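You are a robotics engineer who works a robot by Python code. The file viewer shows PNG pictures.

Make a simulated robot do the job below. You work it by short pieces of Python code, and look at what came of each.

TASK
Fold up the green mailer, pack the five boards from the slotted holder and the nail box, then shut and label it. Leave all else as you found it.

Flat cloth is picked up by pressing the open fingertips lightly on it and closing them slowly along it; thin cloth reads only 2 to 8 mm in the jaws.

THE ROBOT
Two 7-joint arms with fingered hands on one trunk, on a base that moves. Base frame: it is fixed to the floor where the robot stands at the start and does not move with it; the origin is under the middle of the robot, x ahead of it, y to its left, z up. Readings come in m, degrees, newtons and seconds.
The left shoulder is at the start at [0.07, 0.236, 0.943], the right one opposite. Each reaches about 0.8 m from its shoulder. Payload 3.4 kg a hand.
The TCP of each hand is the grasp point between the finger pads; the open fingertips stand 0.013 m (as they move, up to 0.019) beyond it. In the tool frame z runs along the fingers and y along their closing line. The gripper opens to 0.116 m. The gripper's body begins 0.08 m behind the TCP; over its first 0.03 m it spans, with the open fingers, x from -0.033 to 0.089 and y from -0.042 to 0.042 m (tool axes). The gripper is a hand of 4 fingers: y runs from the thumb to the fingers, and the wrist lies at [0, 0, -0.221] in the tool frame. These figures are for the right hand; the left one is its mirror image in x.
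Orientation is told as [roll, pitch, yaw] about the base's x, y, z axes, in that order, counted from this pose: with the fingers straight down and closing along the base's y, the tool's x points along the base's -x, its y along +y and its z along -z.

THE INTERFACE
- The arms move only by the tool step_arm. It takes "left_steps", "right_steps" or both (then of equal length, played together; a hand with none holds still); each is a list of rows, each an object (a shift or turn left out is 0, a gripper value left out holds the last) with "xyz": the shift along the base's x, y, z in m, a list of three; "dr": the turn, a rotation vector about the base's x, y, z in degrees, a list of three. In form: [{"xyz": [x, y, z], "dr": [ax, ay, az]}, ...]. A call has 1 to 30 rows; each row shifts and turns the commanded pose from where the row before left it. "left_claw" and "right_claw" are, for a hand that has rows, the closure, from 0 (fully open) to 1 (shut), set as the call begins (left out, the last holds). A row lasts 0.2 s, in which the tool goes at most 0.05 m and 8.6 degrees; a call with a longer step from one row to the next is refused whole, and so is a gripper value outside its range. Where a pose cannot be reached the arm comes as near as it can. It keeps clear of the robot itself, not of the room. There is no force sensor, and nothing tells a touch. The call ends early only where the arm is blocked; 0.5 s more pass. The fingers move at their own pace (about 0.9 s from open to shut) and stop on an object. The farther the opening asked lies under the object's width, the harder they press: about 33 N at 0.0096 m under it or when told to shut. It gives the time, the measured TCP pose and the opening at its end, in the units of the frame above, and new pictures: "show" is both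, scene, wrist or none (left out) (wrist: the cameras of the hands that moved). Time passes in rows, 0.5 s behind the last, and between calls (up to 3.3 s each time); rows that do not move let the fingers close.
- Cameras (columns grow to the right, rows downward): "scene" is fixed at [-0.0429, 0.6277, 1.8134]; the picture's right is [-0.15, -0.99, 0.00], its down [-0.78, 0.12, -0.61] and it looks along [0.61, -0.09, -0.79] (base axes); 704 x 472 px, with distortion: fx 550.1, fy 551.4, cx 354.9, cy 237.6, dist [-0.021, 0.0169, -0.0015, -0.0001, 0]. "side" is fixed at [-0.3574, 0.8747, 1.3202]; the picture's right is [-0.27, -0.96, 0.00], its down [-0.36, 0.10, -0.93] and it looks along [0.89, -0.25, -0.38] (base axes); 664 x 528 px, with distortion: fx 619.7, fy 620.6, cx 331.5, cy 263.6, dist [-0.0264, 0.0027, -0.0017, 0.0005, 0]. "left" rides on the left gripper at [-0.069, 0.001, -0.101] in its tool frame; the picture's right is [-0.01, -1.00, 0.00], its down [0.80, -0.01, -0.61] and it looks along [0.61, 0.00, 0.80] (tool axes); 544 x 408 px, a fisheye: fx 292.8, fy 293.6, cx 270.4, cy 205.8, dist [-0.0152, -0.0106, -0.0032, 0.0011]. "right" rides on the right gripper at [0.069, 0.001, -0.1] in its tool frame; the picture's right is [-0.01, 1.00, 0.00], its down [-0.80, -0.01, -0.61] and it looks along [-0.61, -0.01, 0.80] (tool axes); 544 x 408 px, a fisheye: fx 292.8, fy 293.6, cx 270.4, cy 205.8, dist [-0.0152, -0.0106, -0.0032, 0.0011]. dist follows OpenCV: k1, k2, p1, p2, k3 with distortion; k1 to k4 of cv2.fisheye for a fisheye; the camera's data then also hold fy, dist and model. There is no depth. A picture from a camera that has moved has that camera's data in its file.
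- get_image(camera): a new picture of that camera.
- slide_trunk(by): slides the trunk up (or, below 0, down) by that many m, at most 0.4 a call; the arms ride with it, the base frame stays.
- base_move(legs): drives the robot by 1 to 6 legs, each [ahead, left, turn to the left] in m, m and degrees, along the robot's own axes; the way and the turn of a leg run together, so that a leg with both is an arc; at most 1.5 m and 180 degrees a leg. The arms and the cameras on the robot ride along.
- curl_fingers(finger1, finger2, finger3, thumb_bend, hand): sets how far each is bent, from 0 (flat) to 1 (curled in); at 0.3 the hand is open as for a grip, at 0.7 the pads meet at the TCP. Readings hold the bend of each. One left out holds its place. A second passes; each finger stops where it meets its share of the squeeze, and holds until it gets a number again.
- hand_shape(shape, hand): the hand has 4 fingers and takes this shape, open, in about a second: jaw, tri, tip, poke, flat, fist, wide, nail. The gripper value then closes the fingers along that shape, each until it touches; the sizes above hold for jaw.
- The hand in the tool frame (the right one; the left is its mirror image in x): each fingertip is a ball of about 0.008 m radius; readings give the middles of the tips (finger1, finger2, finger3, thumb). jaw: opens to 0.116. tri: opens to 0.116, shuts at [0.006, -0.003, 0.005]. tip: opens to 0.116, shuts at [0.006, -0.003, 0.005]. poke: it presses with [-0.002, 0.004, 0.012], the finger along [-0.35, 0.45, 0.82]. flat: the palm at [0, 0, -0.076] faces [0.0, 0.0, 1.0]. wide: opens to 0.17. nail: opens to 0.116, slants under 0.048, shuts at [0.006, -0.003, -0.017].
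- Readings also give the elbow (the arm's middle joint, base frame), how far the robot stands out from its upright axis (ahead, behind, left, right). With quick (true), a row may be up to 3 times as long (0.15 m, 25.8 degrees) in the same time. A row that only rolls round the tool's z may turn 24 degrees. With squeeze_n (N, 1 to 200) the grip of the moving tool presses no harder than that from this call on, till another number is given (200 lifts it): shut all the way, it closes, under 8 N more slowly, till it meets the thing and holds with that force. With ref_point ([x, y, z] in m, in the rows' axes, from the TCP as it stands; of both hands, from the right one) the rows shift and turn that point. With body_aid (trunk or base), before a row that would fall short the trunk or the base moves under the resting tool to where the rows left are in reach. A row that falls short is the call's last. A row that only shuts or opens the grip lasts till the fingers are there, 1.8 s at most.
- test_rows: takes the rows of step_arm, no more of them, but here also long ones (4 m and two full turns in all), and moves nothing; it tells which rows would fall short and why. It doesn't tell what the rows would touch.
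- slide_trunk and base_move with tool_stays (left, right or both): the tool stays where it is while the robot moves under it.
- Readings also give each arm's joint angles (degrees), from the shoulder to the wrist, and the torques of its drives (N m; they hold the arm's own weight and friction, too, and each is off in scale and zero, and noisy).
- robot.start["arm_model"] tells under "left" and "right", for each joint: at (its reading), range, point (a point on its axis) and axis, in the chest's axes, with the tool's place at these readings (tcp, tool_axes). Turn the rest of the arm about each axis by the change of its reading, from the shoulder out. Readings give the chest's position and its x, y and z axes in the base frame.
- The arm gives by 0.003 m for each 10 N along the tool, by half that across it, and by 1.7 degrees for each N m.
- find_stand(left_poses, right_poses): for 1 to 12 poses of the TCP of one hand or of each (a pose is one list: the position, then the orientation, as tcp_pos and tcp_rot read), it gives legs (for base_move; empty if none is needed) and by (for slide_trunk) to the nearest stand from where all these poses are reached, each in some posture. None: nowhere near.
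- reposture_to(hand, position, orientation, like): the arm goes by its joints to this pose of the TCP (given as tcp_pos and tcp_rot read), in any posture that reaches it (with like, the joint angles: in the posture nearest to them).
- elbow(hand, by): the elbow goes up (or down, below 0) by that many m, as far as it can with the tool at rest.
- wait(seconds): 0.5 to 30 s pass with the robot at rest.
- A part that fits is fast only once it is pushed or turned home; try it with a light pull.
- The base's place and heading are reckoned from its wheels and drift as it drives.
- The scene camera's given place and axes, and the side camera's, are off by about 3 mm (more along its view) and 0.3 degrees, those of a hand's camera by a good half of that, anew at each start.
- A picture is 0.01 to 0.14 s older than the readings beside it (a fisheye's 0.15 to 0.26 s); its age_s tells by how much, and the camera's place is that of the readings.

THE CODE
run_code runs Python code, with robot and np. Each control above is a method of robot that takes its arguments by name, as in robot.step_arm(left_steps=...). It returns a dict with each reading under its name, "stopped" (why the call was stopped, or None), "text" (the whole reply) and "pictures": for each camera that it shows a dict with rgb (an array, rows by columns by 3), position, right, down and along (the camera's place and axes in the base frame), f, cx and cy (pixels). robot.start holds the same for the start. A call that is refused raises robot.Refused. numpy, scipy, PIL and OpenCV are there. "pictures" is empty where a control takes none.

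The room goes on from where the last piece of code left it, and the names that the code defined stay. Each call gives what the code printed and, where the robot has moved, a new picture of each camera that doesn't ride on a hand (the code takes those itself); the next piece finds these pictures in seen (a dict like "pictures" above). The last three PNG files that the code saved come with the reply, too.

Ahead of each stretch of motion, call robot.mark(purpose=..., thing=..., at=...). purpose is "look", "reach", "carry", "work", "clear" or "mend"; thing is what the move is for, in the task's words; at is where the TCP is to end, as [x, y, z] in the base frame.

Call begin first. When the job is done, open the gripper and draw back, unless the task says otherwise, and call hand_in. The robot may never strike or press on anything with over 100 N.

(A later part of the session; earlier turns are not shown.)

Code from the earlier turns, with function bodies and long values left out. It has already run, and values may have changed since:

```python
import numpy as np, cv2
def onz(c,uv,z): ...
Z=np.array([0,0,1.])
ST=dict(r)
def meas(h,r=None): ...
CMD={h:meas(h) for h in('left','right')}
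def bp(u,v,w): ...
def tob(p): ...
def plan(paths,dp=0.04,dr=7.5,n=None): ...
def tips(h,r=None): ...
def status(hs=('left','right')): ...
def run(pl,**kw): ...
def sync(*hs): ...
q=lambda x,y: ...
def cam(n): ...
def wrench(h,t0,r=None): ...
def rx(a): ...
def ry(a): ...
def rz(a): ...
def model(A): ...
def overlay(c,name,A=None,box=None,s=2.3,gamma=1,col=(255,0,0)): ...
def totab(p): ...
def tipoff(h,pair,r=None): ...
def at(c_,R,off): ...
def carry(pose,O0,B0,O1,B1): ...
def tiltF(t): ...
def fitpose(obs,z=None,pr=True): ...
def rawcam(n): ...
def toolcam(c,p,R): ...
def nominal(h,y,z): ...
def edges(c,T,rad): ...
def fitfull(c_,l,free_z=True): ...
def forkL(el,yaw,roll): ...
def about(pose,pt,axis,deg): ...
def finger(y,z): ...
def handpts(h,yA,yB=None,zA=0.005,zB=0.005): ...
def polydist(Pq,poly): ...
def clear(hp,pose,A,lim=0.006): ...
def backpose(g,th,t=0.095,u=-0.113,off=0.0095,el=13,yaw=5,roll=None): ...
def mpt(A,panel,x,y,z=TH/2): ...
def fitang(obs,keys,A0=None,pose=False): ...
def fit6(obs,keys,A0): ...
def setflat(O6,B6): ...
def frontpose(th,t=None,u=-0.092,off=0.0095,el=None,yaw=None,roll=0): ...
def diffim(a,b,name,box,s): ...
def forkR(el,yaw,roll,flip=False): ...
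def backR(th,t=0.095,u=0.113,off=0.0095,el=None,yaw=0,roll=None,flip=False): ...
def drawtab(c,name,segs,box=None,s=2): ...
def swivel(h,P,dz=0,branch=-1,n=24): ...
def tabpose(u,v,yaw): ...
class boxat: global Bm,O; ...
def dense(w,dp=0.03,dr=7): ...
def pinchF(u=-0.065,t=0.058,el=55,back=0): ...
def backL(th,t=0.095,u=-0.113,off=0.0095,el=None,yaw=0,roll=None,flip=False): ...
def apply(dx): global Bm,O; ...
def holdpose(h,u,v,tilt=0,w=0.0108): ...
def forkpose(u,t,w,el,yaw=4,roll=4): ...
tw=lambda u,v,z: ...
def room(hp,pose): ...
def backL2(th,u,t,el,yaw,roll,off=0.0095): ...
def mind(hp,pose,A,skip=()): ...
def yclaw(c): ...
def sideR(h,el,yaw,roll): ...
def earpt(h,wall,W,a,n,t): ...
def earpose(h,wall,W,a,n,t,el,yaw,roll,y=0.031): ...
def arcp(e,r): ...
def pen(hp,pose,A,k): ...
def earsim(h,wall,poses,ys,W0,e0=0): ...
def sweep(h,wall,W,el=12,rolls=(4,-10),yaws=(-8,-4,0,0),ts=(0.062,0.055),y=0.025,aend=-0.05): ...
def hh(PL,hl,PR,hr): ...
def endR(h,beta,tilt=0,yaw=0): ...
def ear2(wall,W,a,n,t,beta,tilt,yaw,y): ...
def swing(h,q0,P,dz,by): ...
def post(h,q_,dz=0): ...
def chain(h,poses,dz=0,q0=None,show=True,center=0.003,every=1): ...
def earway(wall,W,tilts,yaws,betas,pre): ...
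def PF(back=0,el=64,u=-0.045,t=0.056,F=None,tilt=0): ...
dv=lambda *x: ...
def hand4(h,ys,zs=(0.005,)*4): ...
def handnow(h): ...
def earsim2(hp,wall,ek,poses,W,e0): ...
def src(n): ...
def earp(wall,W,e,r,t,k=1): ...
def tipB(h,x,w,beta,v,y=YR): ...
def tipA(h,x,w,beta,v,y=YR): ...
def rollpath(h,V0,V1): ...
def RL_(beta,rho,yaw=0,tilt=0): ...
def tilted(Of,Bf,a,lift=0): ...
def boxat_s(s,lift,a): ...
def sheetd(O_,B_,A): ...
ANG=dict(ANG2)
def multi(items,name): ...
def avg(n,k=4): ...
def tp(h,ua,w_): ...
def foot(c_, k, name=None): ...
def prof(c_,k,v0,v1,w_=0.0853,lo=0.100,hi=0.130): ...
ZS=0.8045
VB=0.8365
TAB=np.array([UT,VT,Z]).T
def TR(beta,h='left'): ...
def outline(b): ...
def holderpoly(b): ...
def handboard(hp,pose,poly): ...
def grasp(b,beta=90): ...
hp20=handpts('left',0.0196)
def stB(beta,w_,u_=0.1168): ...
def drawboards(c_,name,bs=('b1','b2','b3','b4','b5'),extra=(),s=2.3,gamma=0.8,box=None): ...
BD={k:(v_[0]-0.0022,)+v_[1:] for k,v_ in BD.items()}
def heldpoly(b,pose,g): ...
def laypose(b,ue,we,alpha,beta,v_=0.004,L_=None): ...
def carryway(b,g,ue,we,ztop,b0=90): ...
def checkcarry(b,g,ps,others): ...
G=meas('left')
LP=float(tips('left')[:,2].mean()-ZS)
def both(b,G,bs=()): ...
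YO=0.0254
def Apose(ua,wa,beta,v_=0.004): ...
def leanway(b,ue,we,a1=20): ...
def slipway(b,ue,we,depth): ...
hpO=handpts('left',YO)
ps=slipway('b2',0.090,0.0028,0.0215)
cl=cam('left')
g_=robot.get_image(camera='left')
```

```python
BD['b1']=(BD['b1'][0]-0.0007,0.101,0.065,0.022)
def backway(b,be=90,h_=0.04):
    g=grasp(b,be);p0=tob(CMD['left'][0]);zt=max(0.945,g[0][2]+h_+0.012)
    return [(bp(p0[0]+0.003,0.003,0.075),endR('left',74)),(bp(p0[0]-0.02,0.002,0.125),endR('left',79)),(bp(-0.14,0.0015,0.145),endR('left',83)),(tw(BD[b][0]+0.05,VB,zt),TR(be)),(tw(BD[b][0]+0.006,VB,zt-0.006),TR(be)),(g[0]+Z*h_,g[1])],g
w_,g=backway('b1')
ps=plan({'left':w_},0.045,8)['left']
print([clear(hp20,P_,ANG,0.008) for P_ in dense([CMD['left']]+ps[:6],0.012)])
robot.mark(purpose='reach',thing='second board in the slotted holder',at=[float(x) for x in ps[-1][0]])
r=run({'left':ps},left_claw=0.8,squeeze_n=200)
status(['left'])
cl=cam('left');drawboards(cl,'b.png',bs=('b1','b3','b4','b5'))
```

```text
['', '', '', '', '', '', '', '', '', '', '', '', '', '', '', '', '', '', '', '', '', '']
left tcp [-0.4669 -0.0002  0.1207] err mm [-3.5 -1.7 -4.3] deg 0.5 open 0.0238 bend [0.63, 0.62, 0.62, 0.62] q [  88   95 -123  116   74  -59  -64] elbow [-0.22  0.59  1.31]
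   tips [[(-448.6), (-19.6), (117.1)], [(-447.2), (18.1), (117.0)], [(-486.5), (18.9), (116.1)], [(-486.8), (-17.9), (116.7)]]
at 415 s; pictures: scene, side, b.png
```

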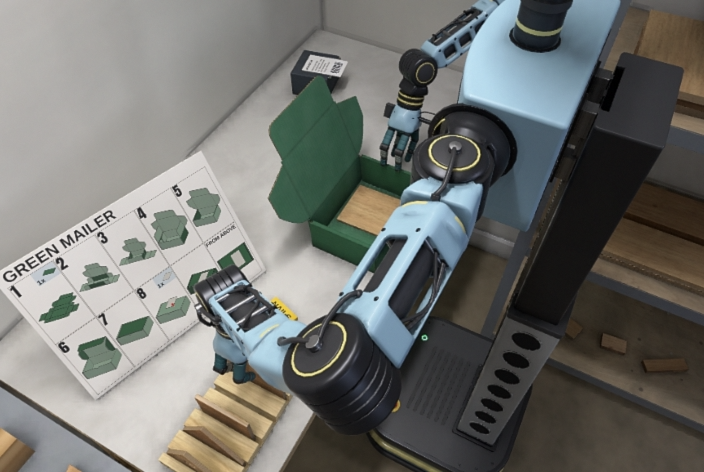

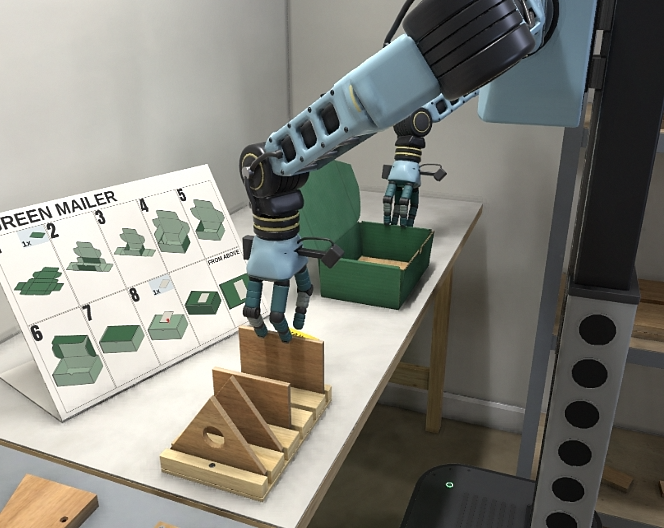

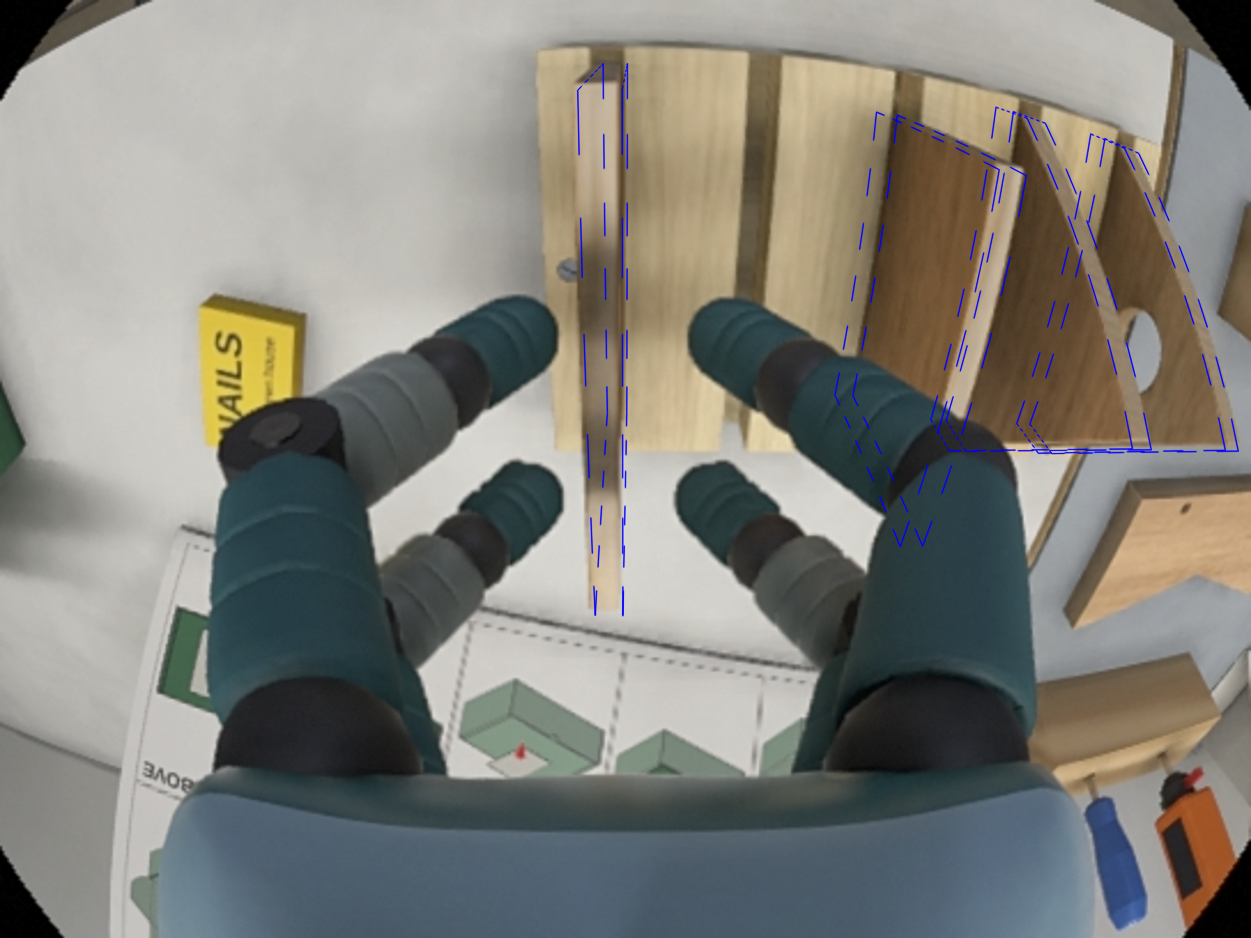

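```python
def pickboard(b,be,name):
    global G,LP
    sync('left');g=grasp(b,be)
    robot.mark(purpose='reach',thing=name+' in the slotted holder',at=[float(x) for x in g[0]])
    r=run(plan({'left':[g]},0.024))
    if r.get('stopped'): return False
    r=run({'left':[g]},left_claw=1.0,squeeze_n=16)
    t_=np.array(ST['left_fingertips']);gaps=(t_[0,1]-t_[3,1],t_[1,1]-t_[2,1]);G=meas('left');LP=float(tips('left')[:,2].mean()-ZS)
    print('gaps',np.round(gaps,4),'LP',round(LP,4),'err',(TAB.T@(G[0]-g[0])*1000).round(1))
    return all(0.0165<x<0.024 for x in gaps)
def placeboard(b,ue,we,ztop,others,name,be=90,a1=20):
    sync('left')
    ps=plan({'left':carryway(b,G,ue,we,ztop,be)},0.042,8)['left']
    checkcarry(b,G,dense([G]+ps,0.008,3),others)
    ps+=leanway(b,ue,we,a1)
    robot.mark(purpose='carry',thing=name+', laid flat in the green mailer',at=[float(x) for x in ps[-1][0]])
    r=run({'left':ps});status(['left'])
    t_=np.array(ST['left_fingertips']);print(t_[0,1]-t_[3,1],t_[1,1]-t_[2,1])
    return not r.get('stopped')
ok=pickboard('b1',90,'second board')
if ok: ok=placeboard('b1',0.087,0.0103,0.83,['b3'],'second board')
overlay(cam('right'),'c.png',False,gamma=0.7);overlay(cam('left'),'b.png',False,gamma=0.6)
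```

```text
gaps [0.0189 0.0197] LP 0.0778 err [2.5 1.2 1.2]
{'b3': 84, 'base': 20, 'F': 13, 'B': 7, 'lid': 10, 'dL': 16, 'sL': 12, 'iR': 22, 'rhand': 37}
left tcp [0.0151 0.0012 0.0497] err mm [ 2.3 -2.8  6. ] deg 1.0 open 0.0065 bend [0.71, 0.71, 0.68, 0.68] q [  61   26 -114  100   54  -27   -2] elbow [-0.04  0.81  1.18]
   tips [[(23.1), (-18.8), (52.7)], [(22.7), (21.0), (53.3)], [(9.3), (20.0), (39.0)], [(9.4), (-16.5), (38.7)]]
0.0193 0.019200000000000002
at 422 s; pictures: scene, side, c.png, b.png
```

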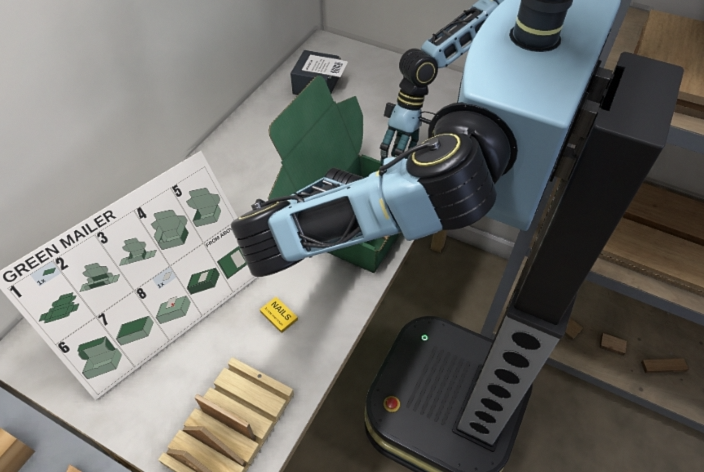

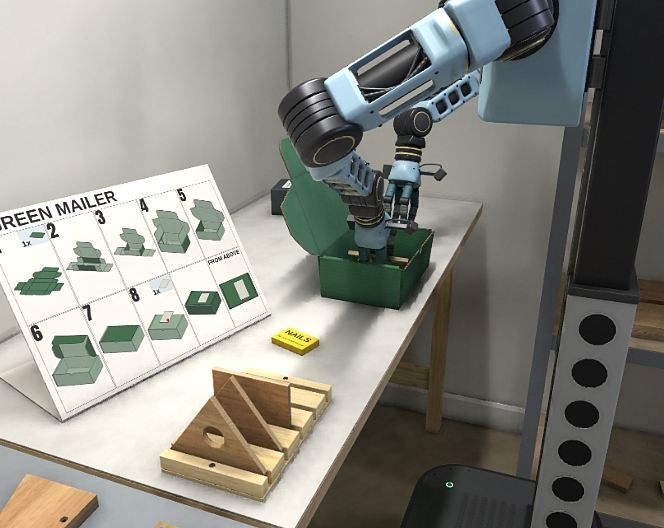

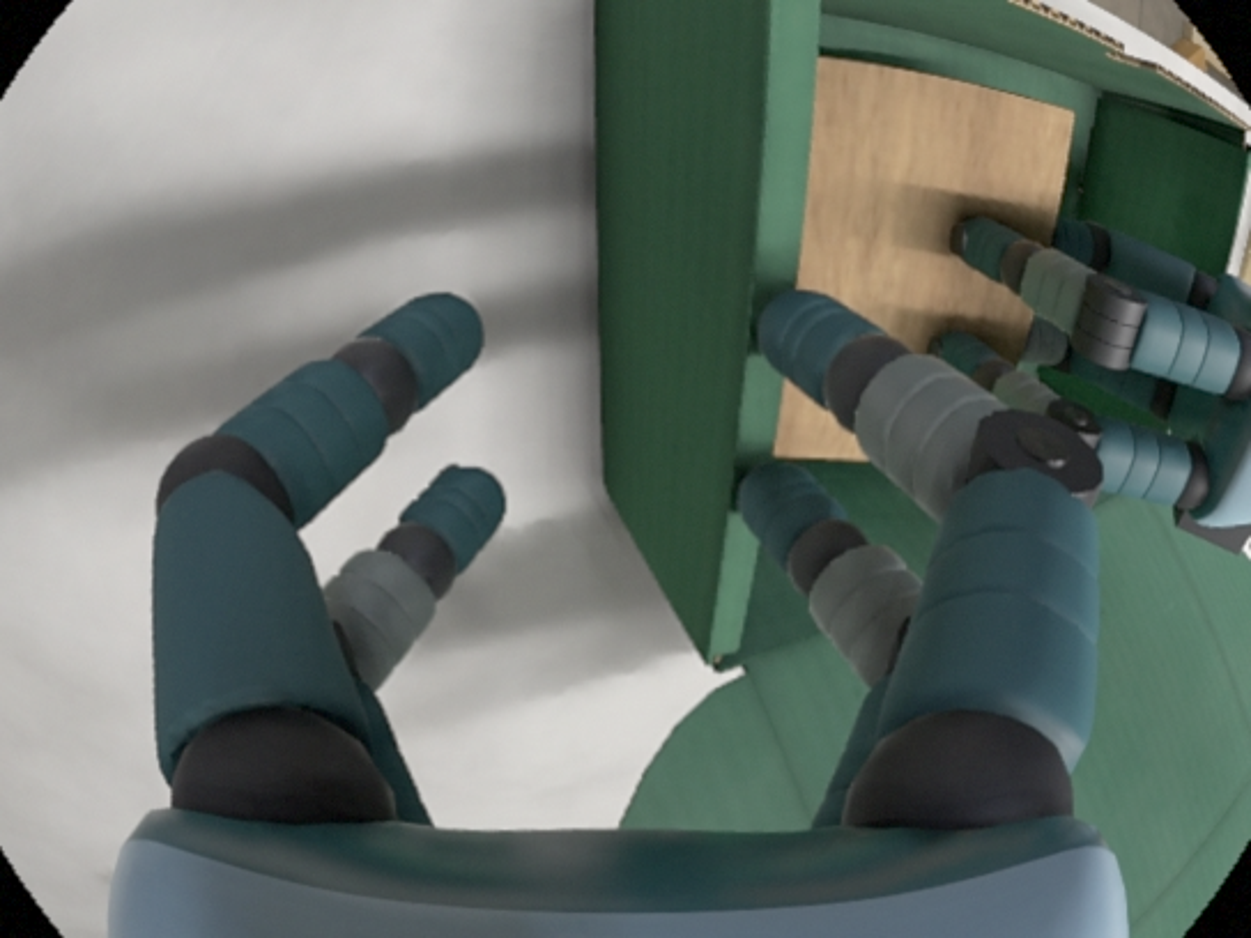

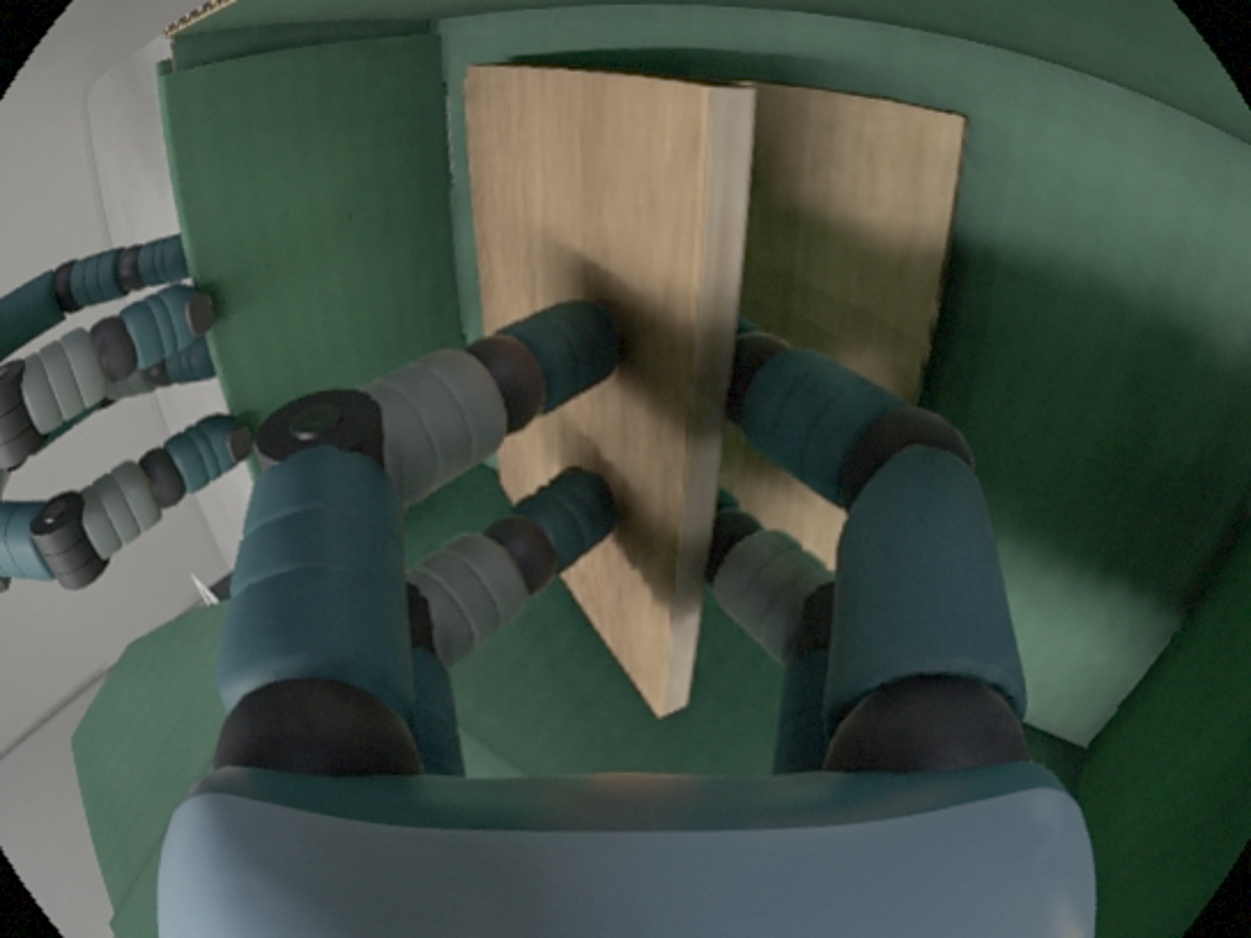

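```python
def letgo(b,ue,we,depth,name):
    sync('left');ps=slipway(b,ue,we,depth)
    robot.mark(purpose='clear',thing=name+' in the green mailer',at=[float(x) for x in ps[-1][0]])
    r=run({'left':ps},left_claw=0.7,squeeze_n=200);status(['left'])
letgo('b1',0.089,0.0103,0.023,'second board')
cl=cam('left');overlay(cam('right'),'c.png',False,gamma=0.7);overlay(cl,'b.png',False,gamma=0.6)
```

```text
left tcp [-0.0056  0.0051  0.0333] err mm [-1.7  1.1 -3.6] deg 1.3 open 0.034 bend [0.58, 0.58, 0.58, 0.58] q [  64   19 -115   98   56  -44    3] elbow [-0.01  0.82  1.19]
   tips [[(19.8), (-13.5), (36.4)], [(19.9), (23.6), (36.4)], [(-27.3), (24.5), (20.7)], [(-27.4), (-13.2), (19.0)]]
at 424 s; pictures: scene, side, c.png, b.png
```

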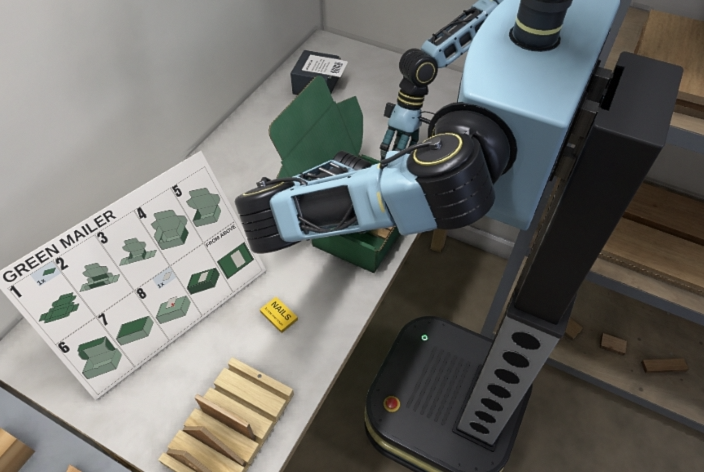

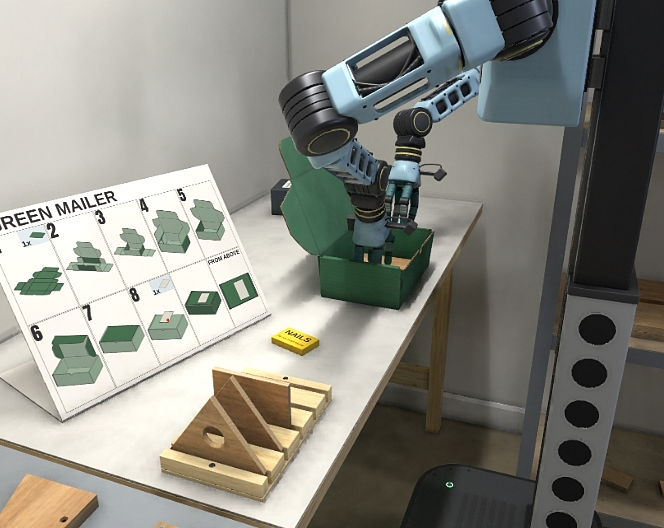

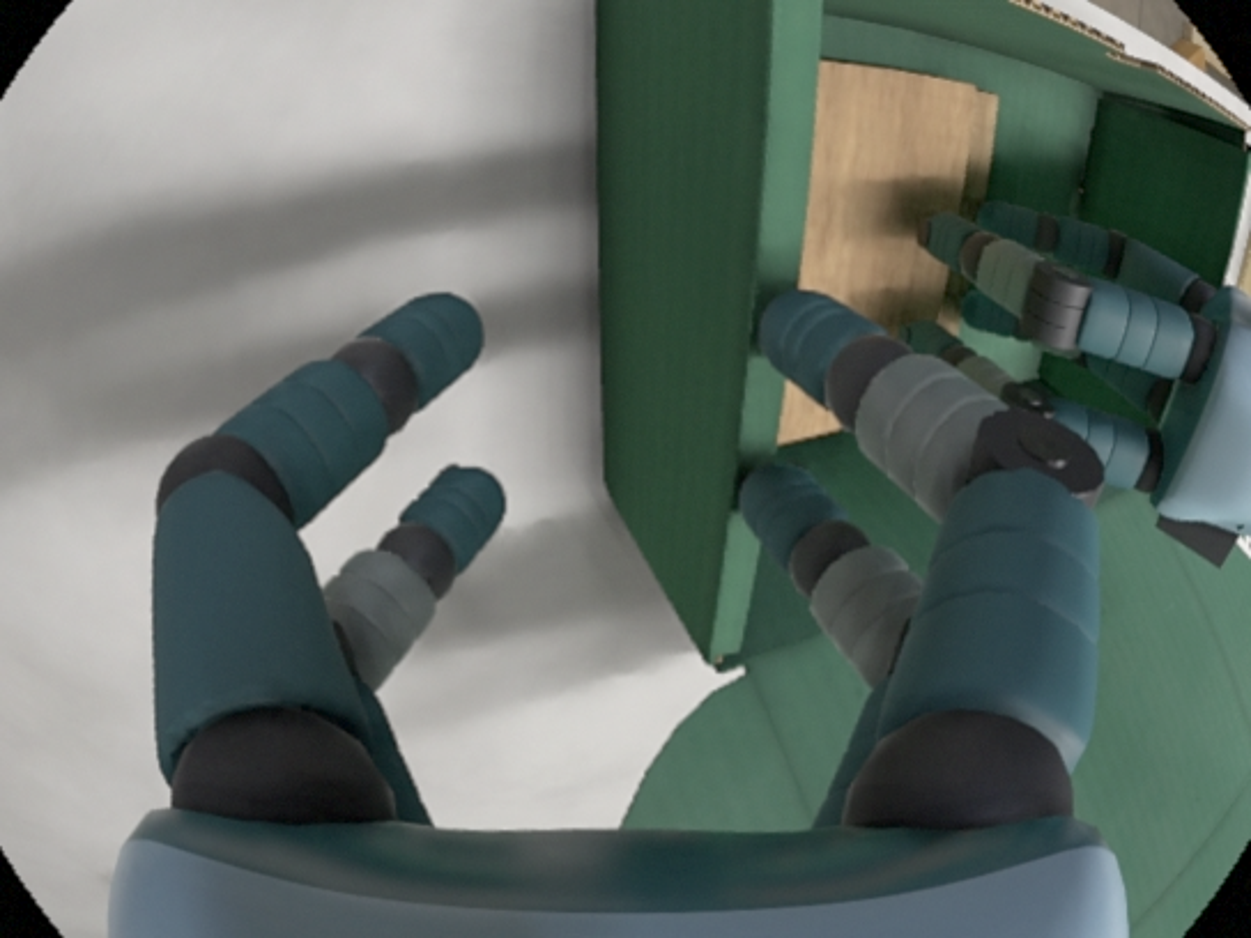

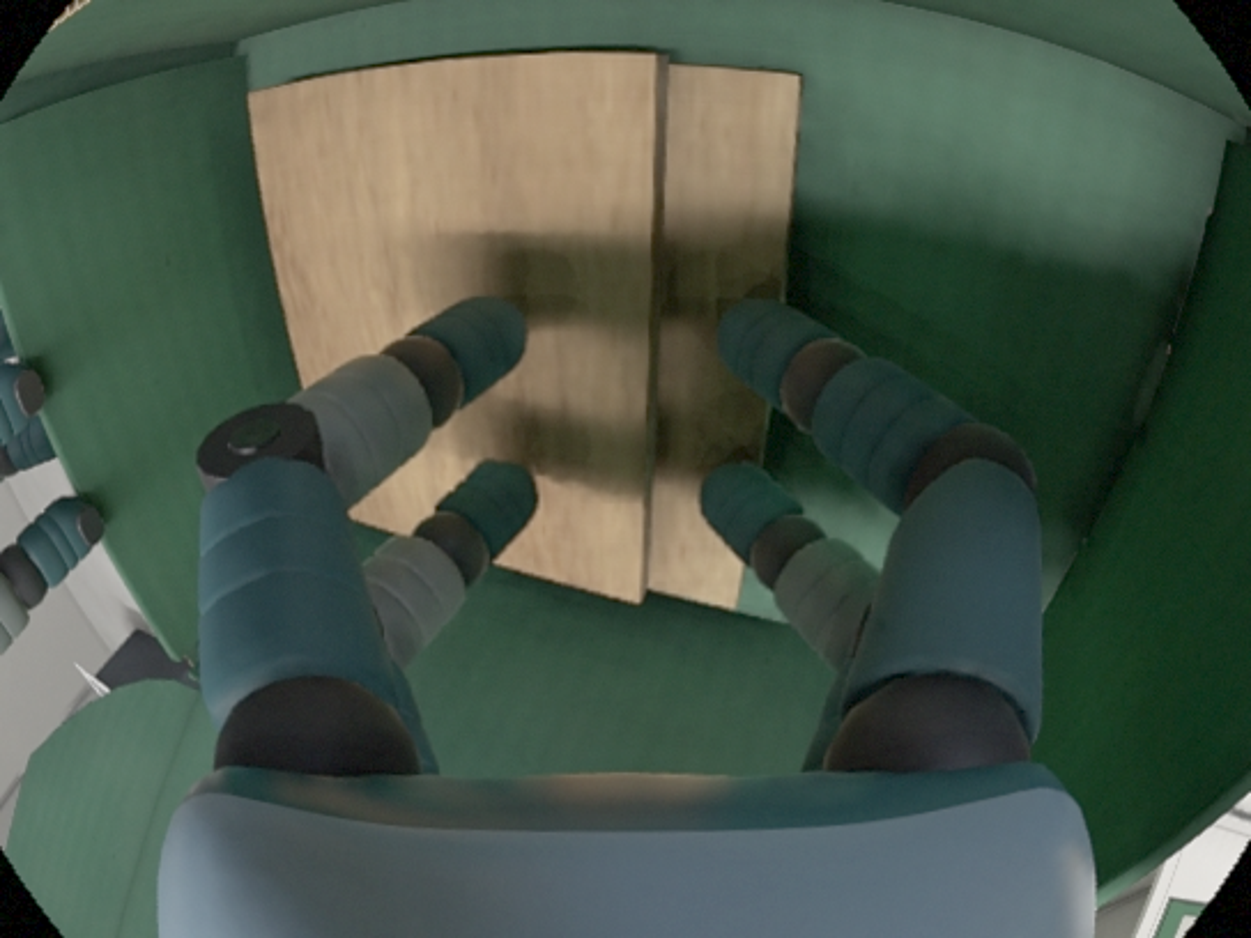

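```python
for nm,uv in(('front-right',(249,94)),('front-left',(657,54)),('back-left',(641,603))): print(nm,tob(onz(cl,q(*uv),0.8005+0.018)).round(4))
sync('left')
w_,g=backway('b5',84,0.055)
w_[-1]=(g[0]+Z*0.055,g[1])
ps=plan({'left':w_},0.047,8)['left']
print(min(int(handboard(hp20,P_,holderpoly(b)).split()[1]) for P_ in dense([CMD['left']]+ps,0.01) for b in('b3','b4','b5')))
robot.mark(purpose='reach',thing='gable board with the hole in the slotted holder',at=[float(x) for x in ps[-1][0]])
r=run({'left':ps},left_claw=0.82)
status(['left'])
cl=cam('left');drawboards(cl,'b.png',bs=('b3','b4','b5'))
```

```text
front-right [ 0.0929 -0.0645  0.018 ]
front-left [-0.0077 -0.0646  0.018 ]
back-left [-0.0069  0.066   0.018 ]
13
left tcp [-0.6422  0.0037  0.129 ] err mm [-0.3  2.2  0. ] deg 0.2 open 0.0203 bend [0.63, 0.63, 0.63, 0.63] q [  84   92 -117   77  105  -60 -112] elbow [-0.22  0.6   1.31]
   tips [[(-623.6), (-15.5), (126.0)], [(-623.8), (23.0), (125.3)], [(-659.7), (22.6), (122.1)], [(-659.8), (-14.3), (122.7)]]
at 429 s; pictures: scene, side, b.png
```

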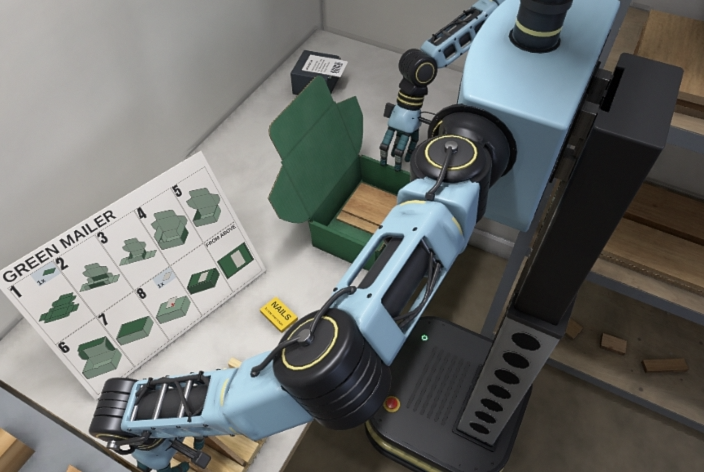

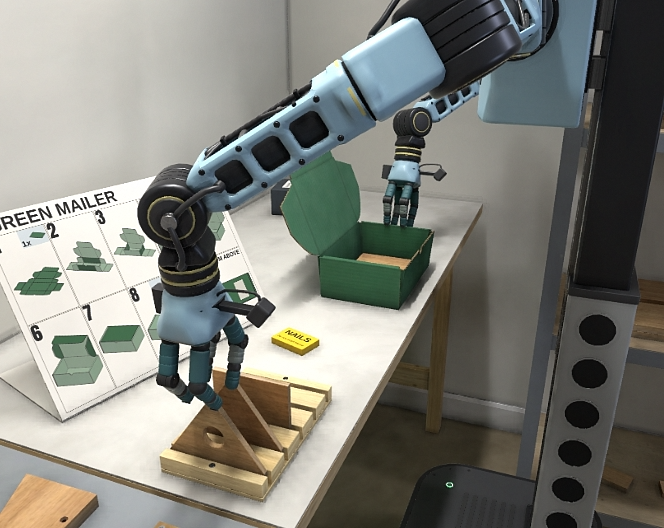

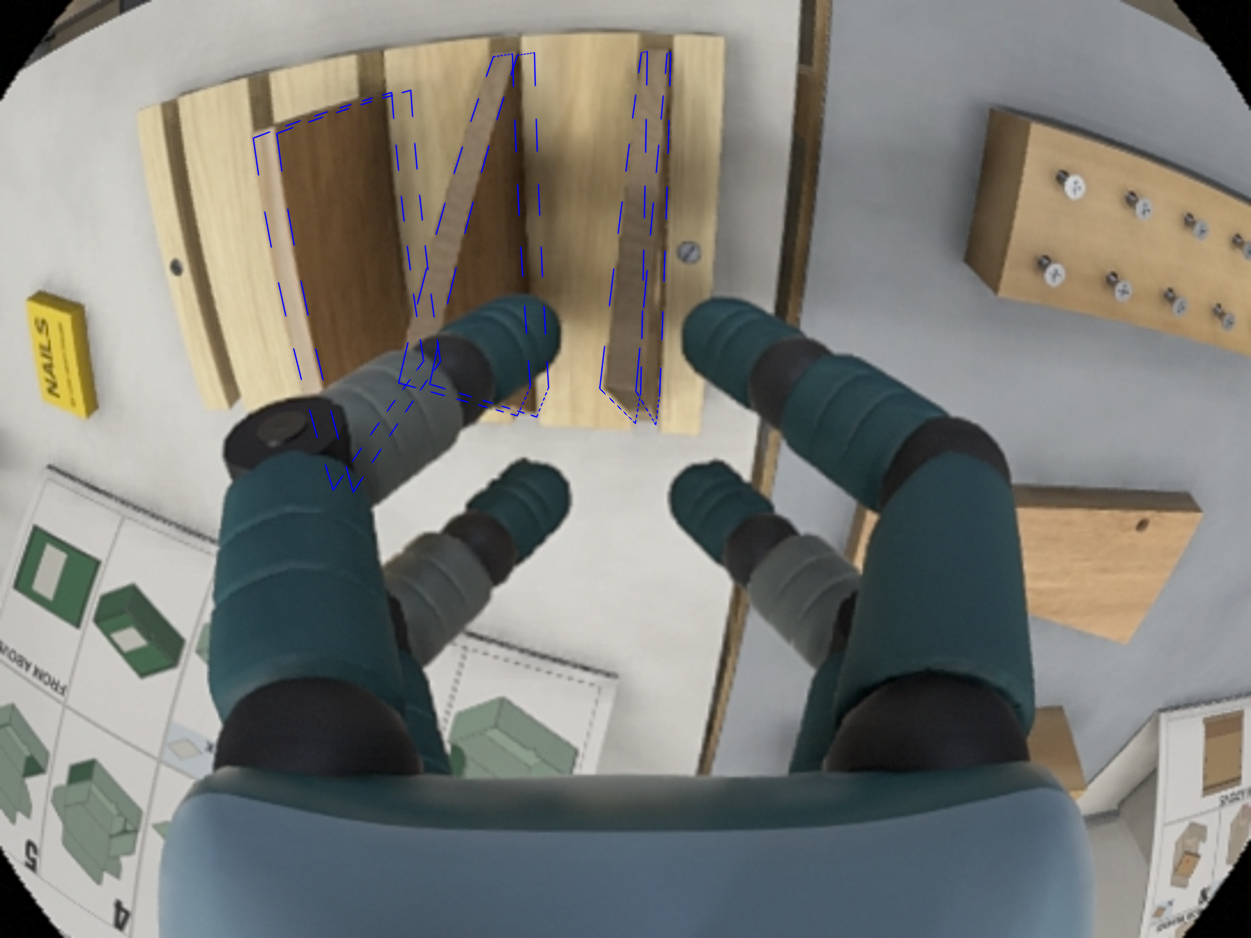

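```python
BD['b5']=(BD['b5'][0]-0.0012,)+BD['b5'][1:]
ok=pickboard('b5',84,'gable board with the hole')
if ok: ok=placeboard('b5',0.081,0.018,0.915,['b3','b4'],'gable board with the hole',be=84,a1=22)
overlay(cam('right'),'c.png',False,gamma=0.7);overlay(cam('left'),'b.png',False,gamma=0.6)
```

```text
gaps [0.0178 0.018 ] LP 0.0646 err [-0.  -0.6 -1.8]
{'b3': 33, 'b4': 7, 'base': 26, 'F': 15, 'B': 6, 'lid': 9, 'dL': 14, 'sL': 11, 'iR': 32, 'rhand': 42}
left tcp [0.023  0.0036 0.0548] err mm [ 2.8 -0.4  5.9] deg 1.1 open 0.0065 bend [0.71, 0.71, 0.67, 0.68] q [  59   25 -112  100   55  -28   -3] elbow [-0.04  0.81  1.18]
   tips [[(28.9), (-15.7), (57.1)], [(30.1), (22.6), (57.7)], [(16.7), (21.8), (45.0)], [(16.2), (-14.6), (44.0)]]
0.018 0.0183
at 437 s; pictures: scene, side, c.png, b.png
```

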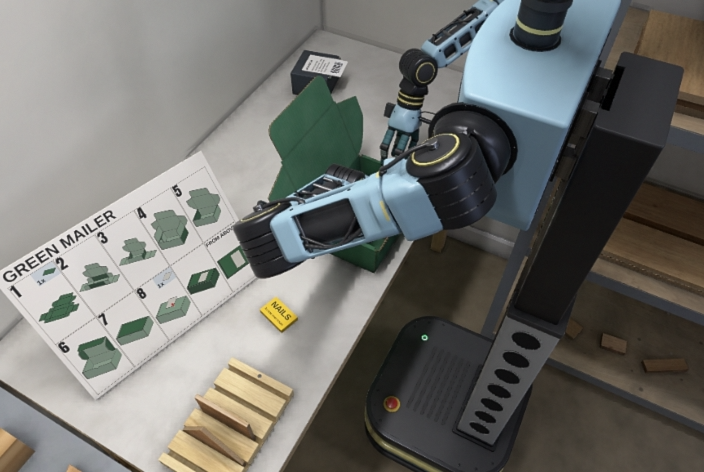

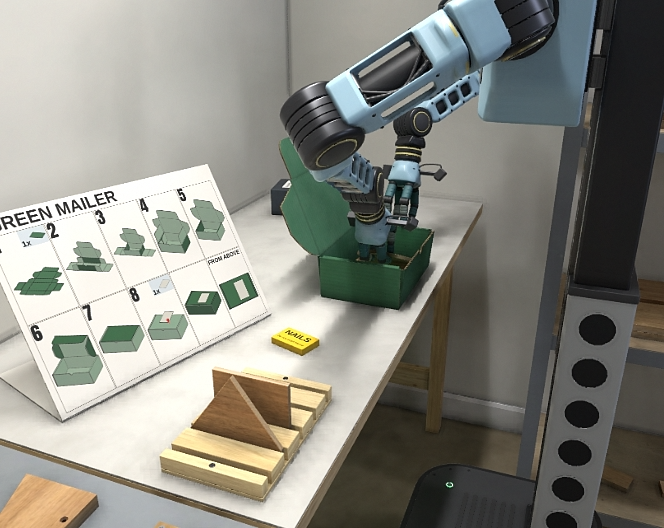

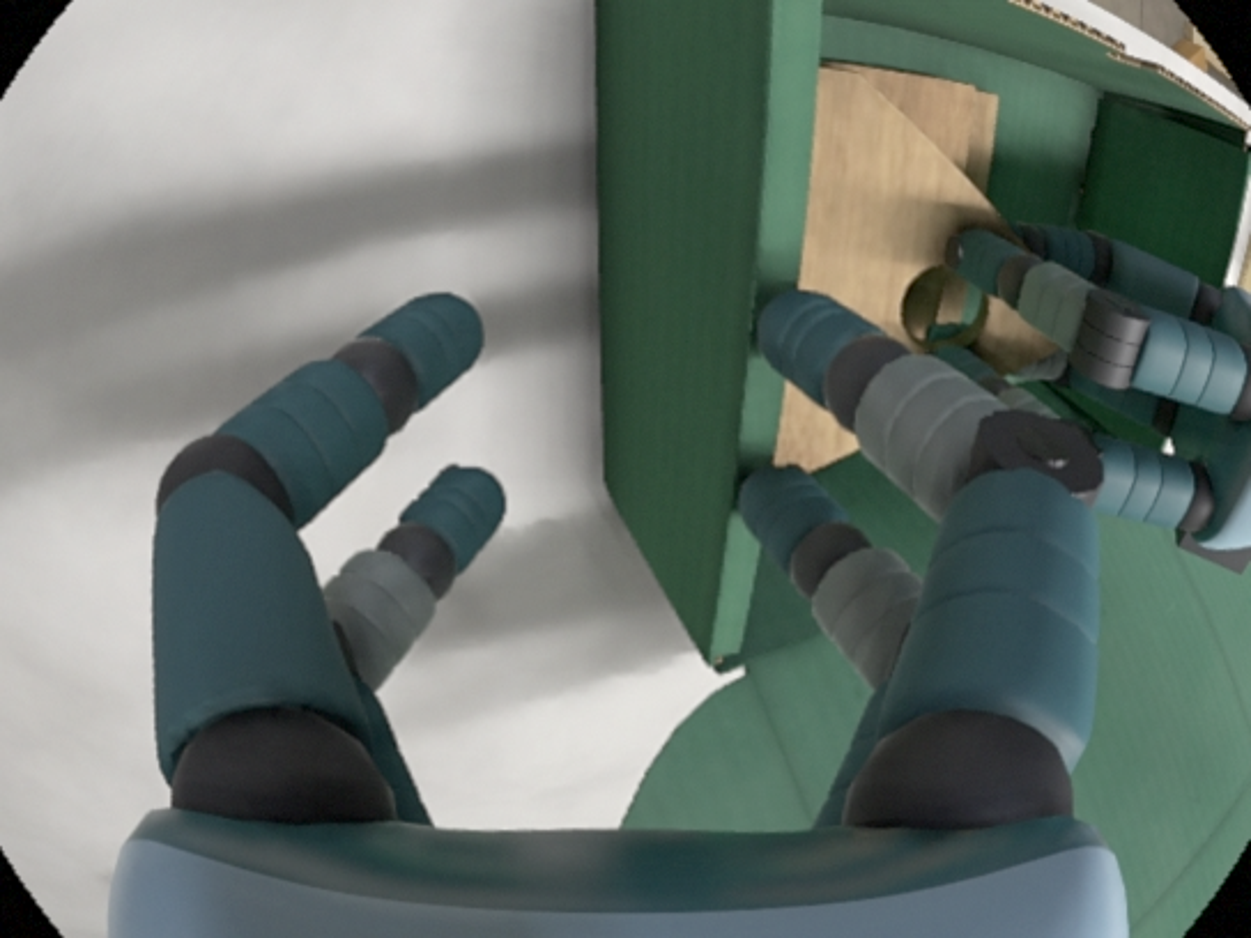

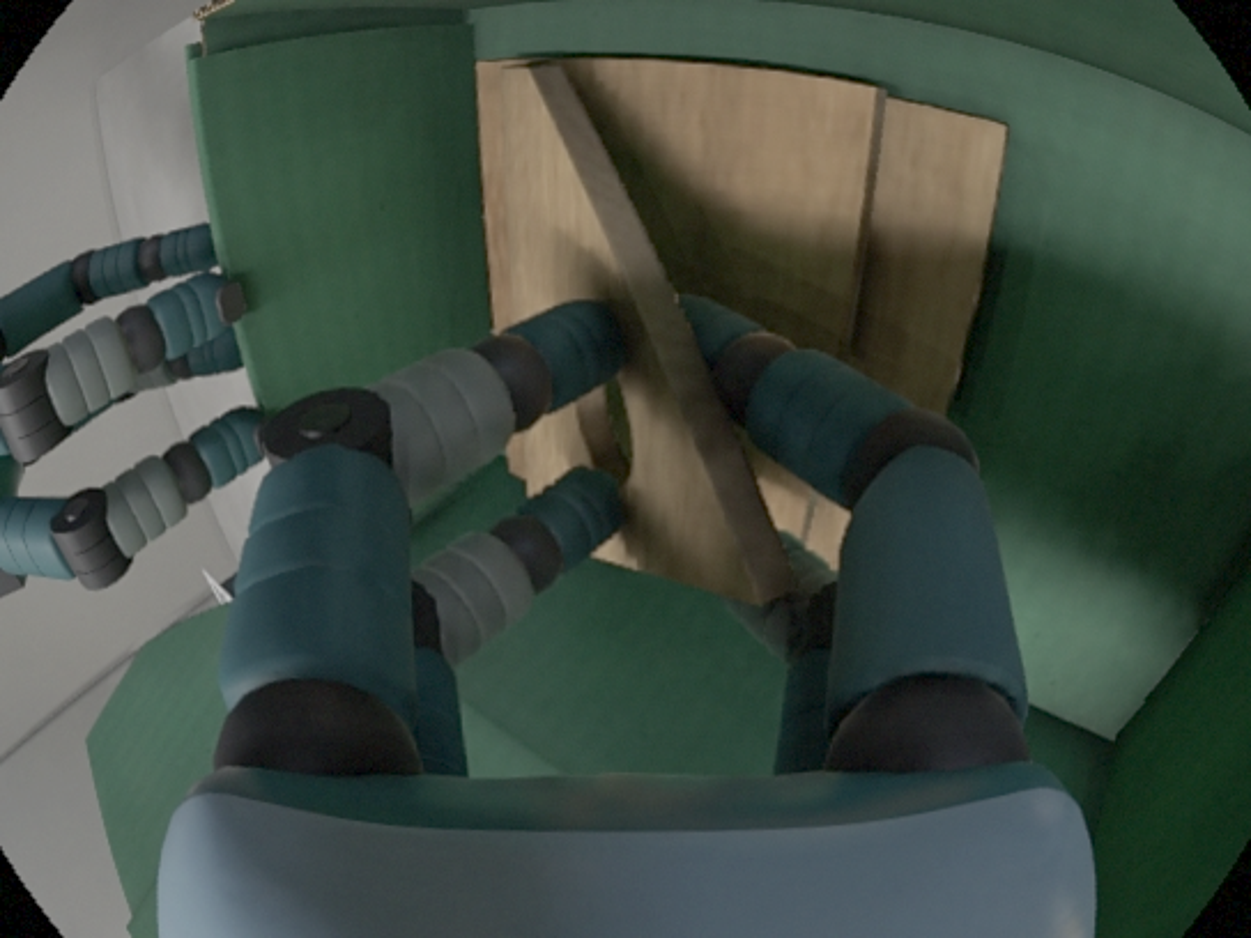

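```python
letgo('b5',0.084,0.018+0.0025,0.028,'gable board with the hole')
cl=cam('left');overlay(cam('right'),'c.png',False,gamma=0.7);overlay(cl,'b.png',False,gamma=0.6)
```

```text
left tcp [-0.0043  0.0039  0.0424] err mm [-3.5 -0.1 -4.7] deg 1.0 open 0.0349 bend [0.58, 0.58, 0.58, 0.58] q [  63   20 -113  100   56  -46    2] elbow [-0.01  0.82  1.19]
   tips [[(20.3), (-15.3), (47.1)], [(20.9), (22.5), (46.9)], [(-25.8), (22.4), (29.4)], [(-27.0), (-13.8), (29.5)]]
at 439 s; pictures: scene, side, c.png, b.png
```

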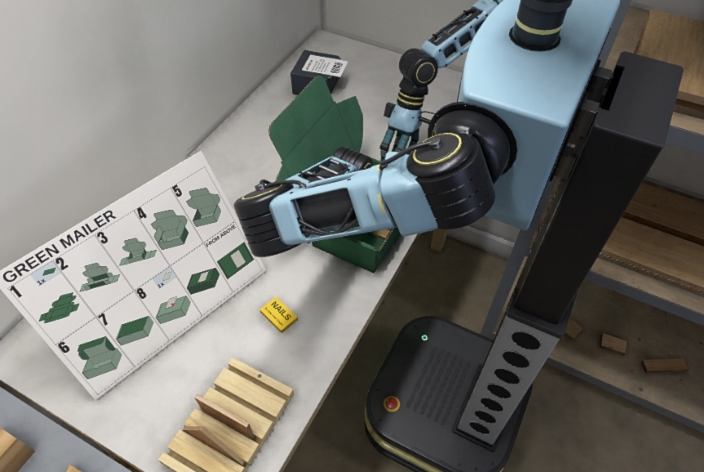

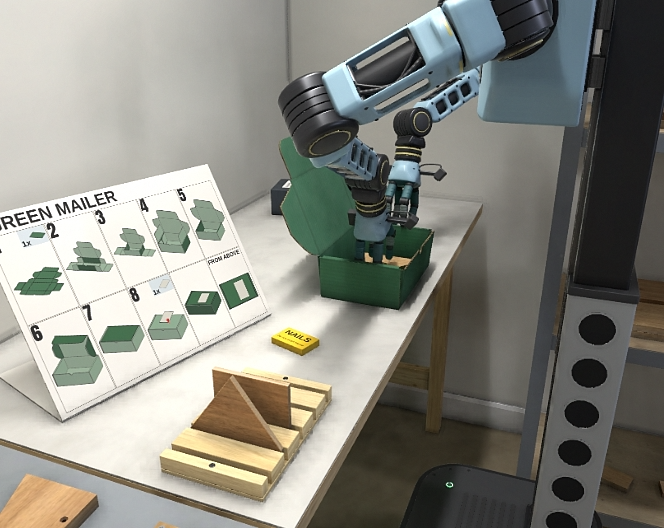

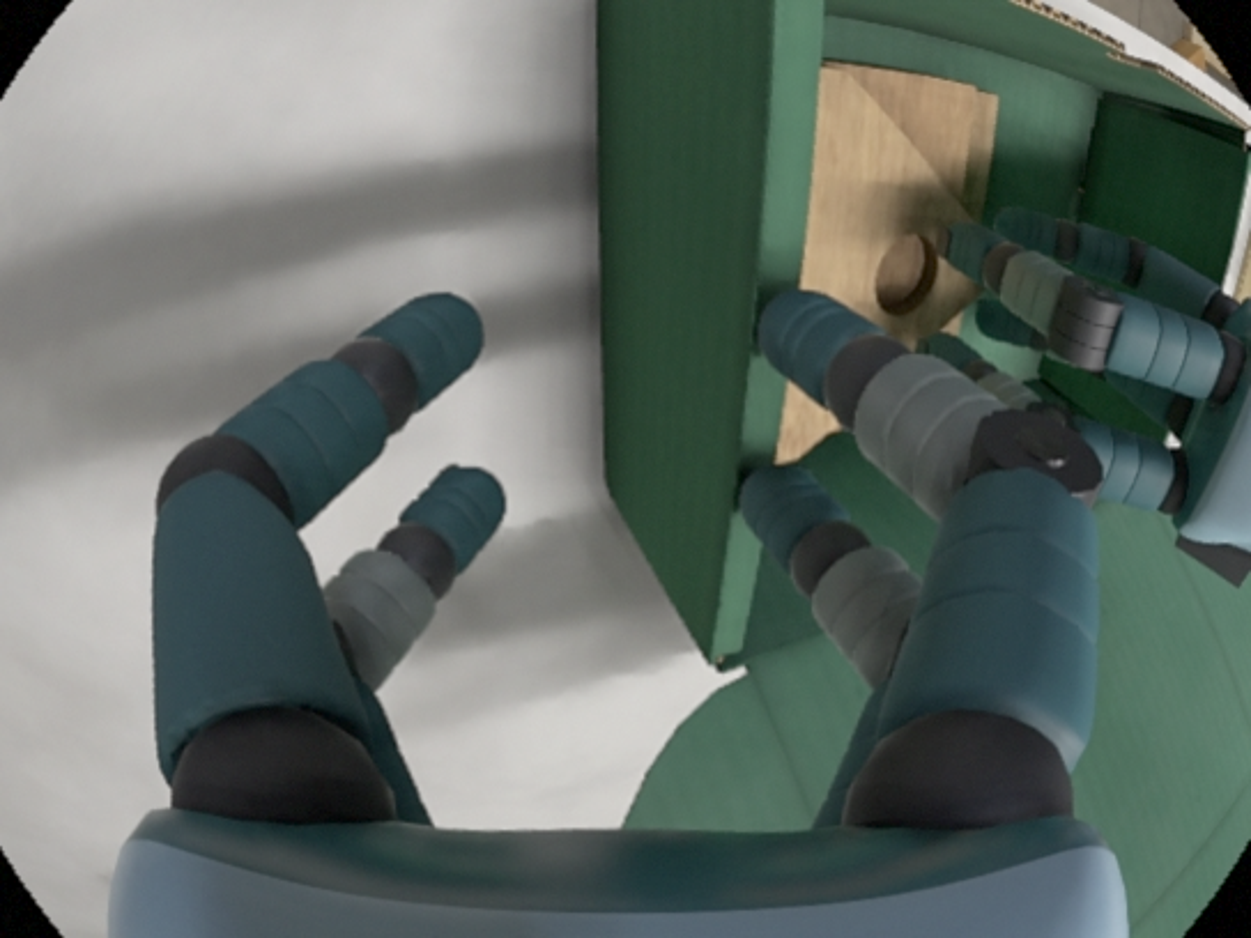

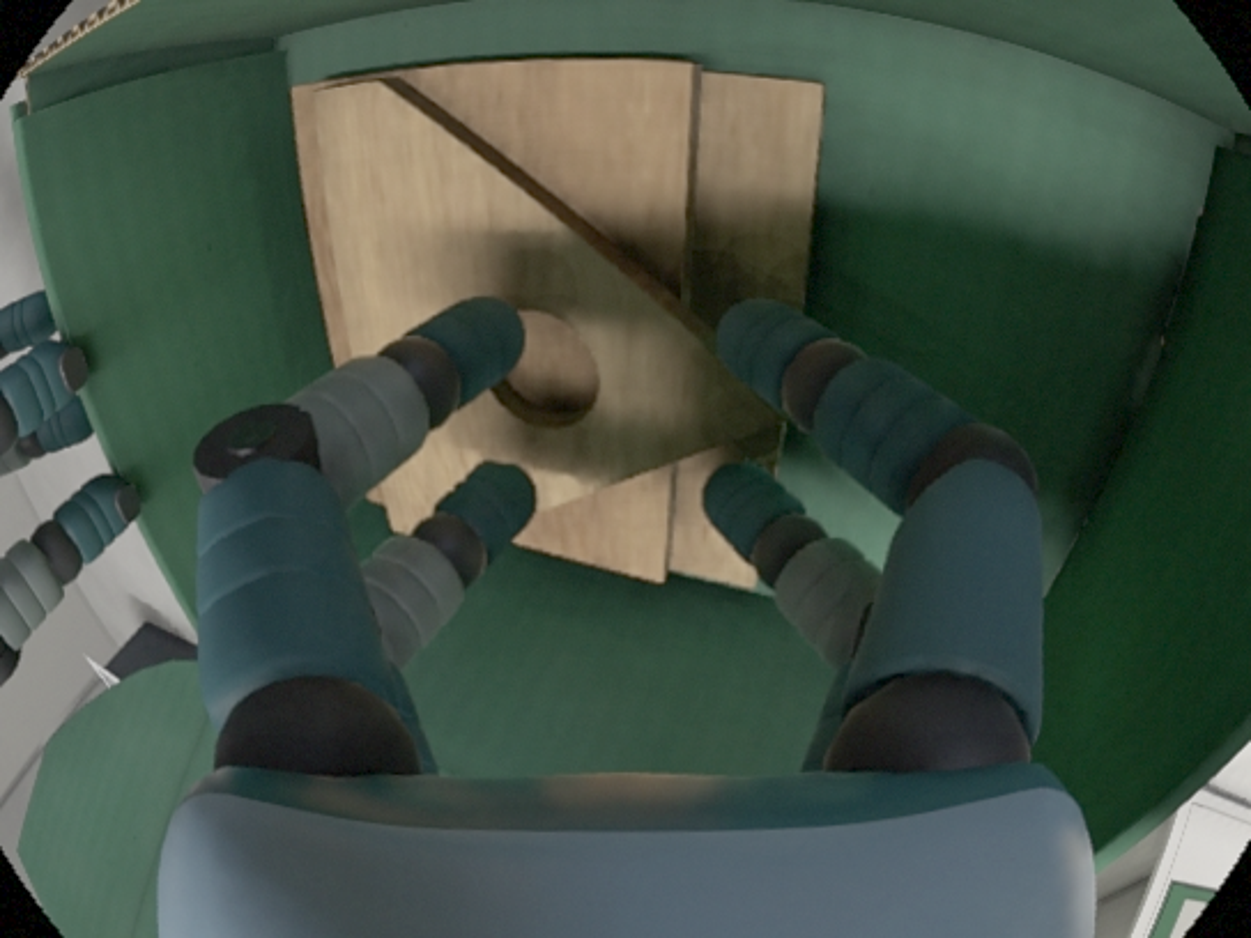

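```python
for nm,uv in(('base front',(314,90)),('shoulder',(383,81)),('apex',(782,420)),('base back',(392,532))): print(nm,tob(onz(cl,q(*uv),0.8005+0.0255)).round(4))
sync('left')
BD['b4']=(BD['b4'][0]-0.001,)+BD['b4'][1:]
w_,g=backway('b4',84,0.055)
ps=plan({'left':w_},0.047,8)['left']
print(min(int(handboard(hp20,P_,holderpoly(b)).split()[1]) for P_ in dense([CMD['left']]+ps,0.01) for b in('b3','b4')))
robot.mark(purpose='reach',thing='second gable board in the slotted holder',at=[float(x) for x in ps[-1][0]])
r=run({'left':ps},left_claw=0.82)
status(['left'])
cl=cam('left');drawboards(cl,'b.png',bs=('b3','b4'))
```

```text
base front [ 0.0772 -0.0634  0.0255]
shoulder [ 0.0562 -0.0632  0.0255]
apex [-0.0312  0.0019  0.0255]
base back [0.0798 0.0688 0.0255]
12
left tcp [-0.5949  0.0022  0.1294] err mm [ 3.5  0.7 -1.1] deg 0.1 open 0.0221 bend [0.63, 0.63, 0.63, 0.62] q [  86   96 -117   90   98  -60 -101] elbow [-0.22  0.58  1.31]
   tips [[(-577.0), (-16.3), (127.5)], [(-576.3), (21.3), (127.6)], [(-612.6), (21.2), (123.3)], [(-613.2), (-15.3), (123.7)]]
at 443 s; pictures: scene, side, b.png
```

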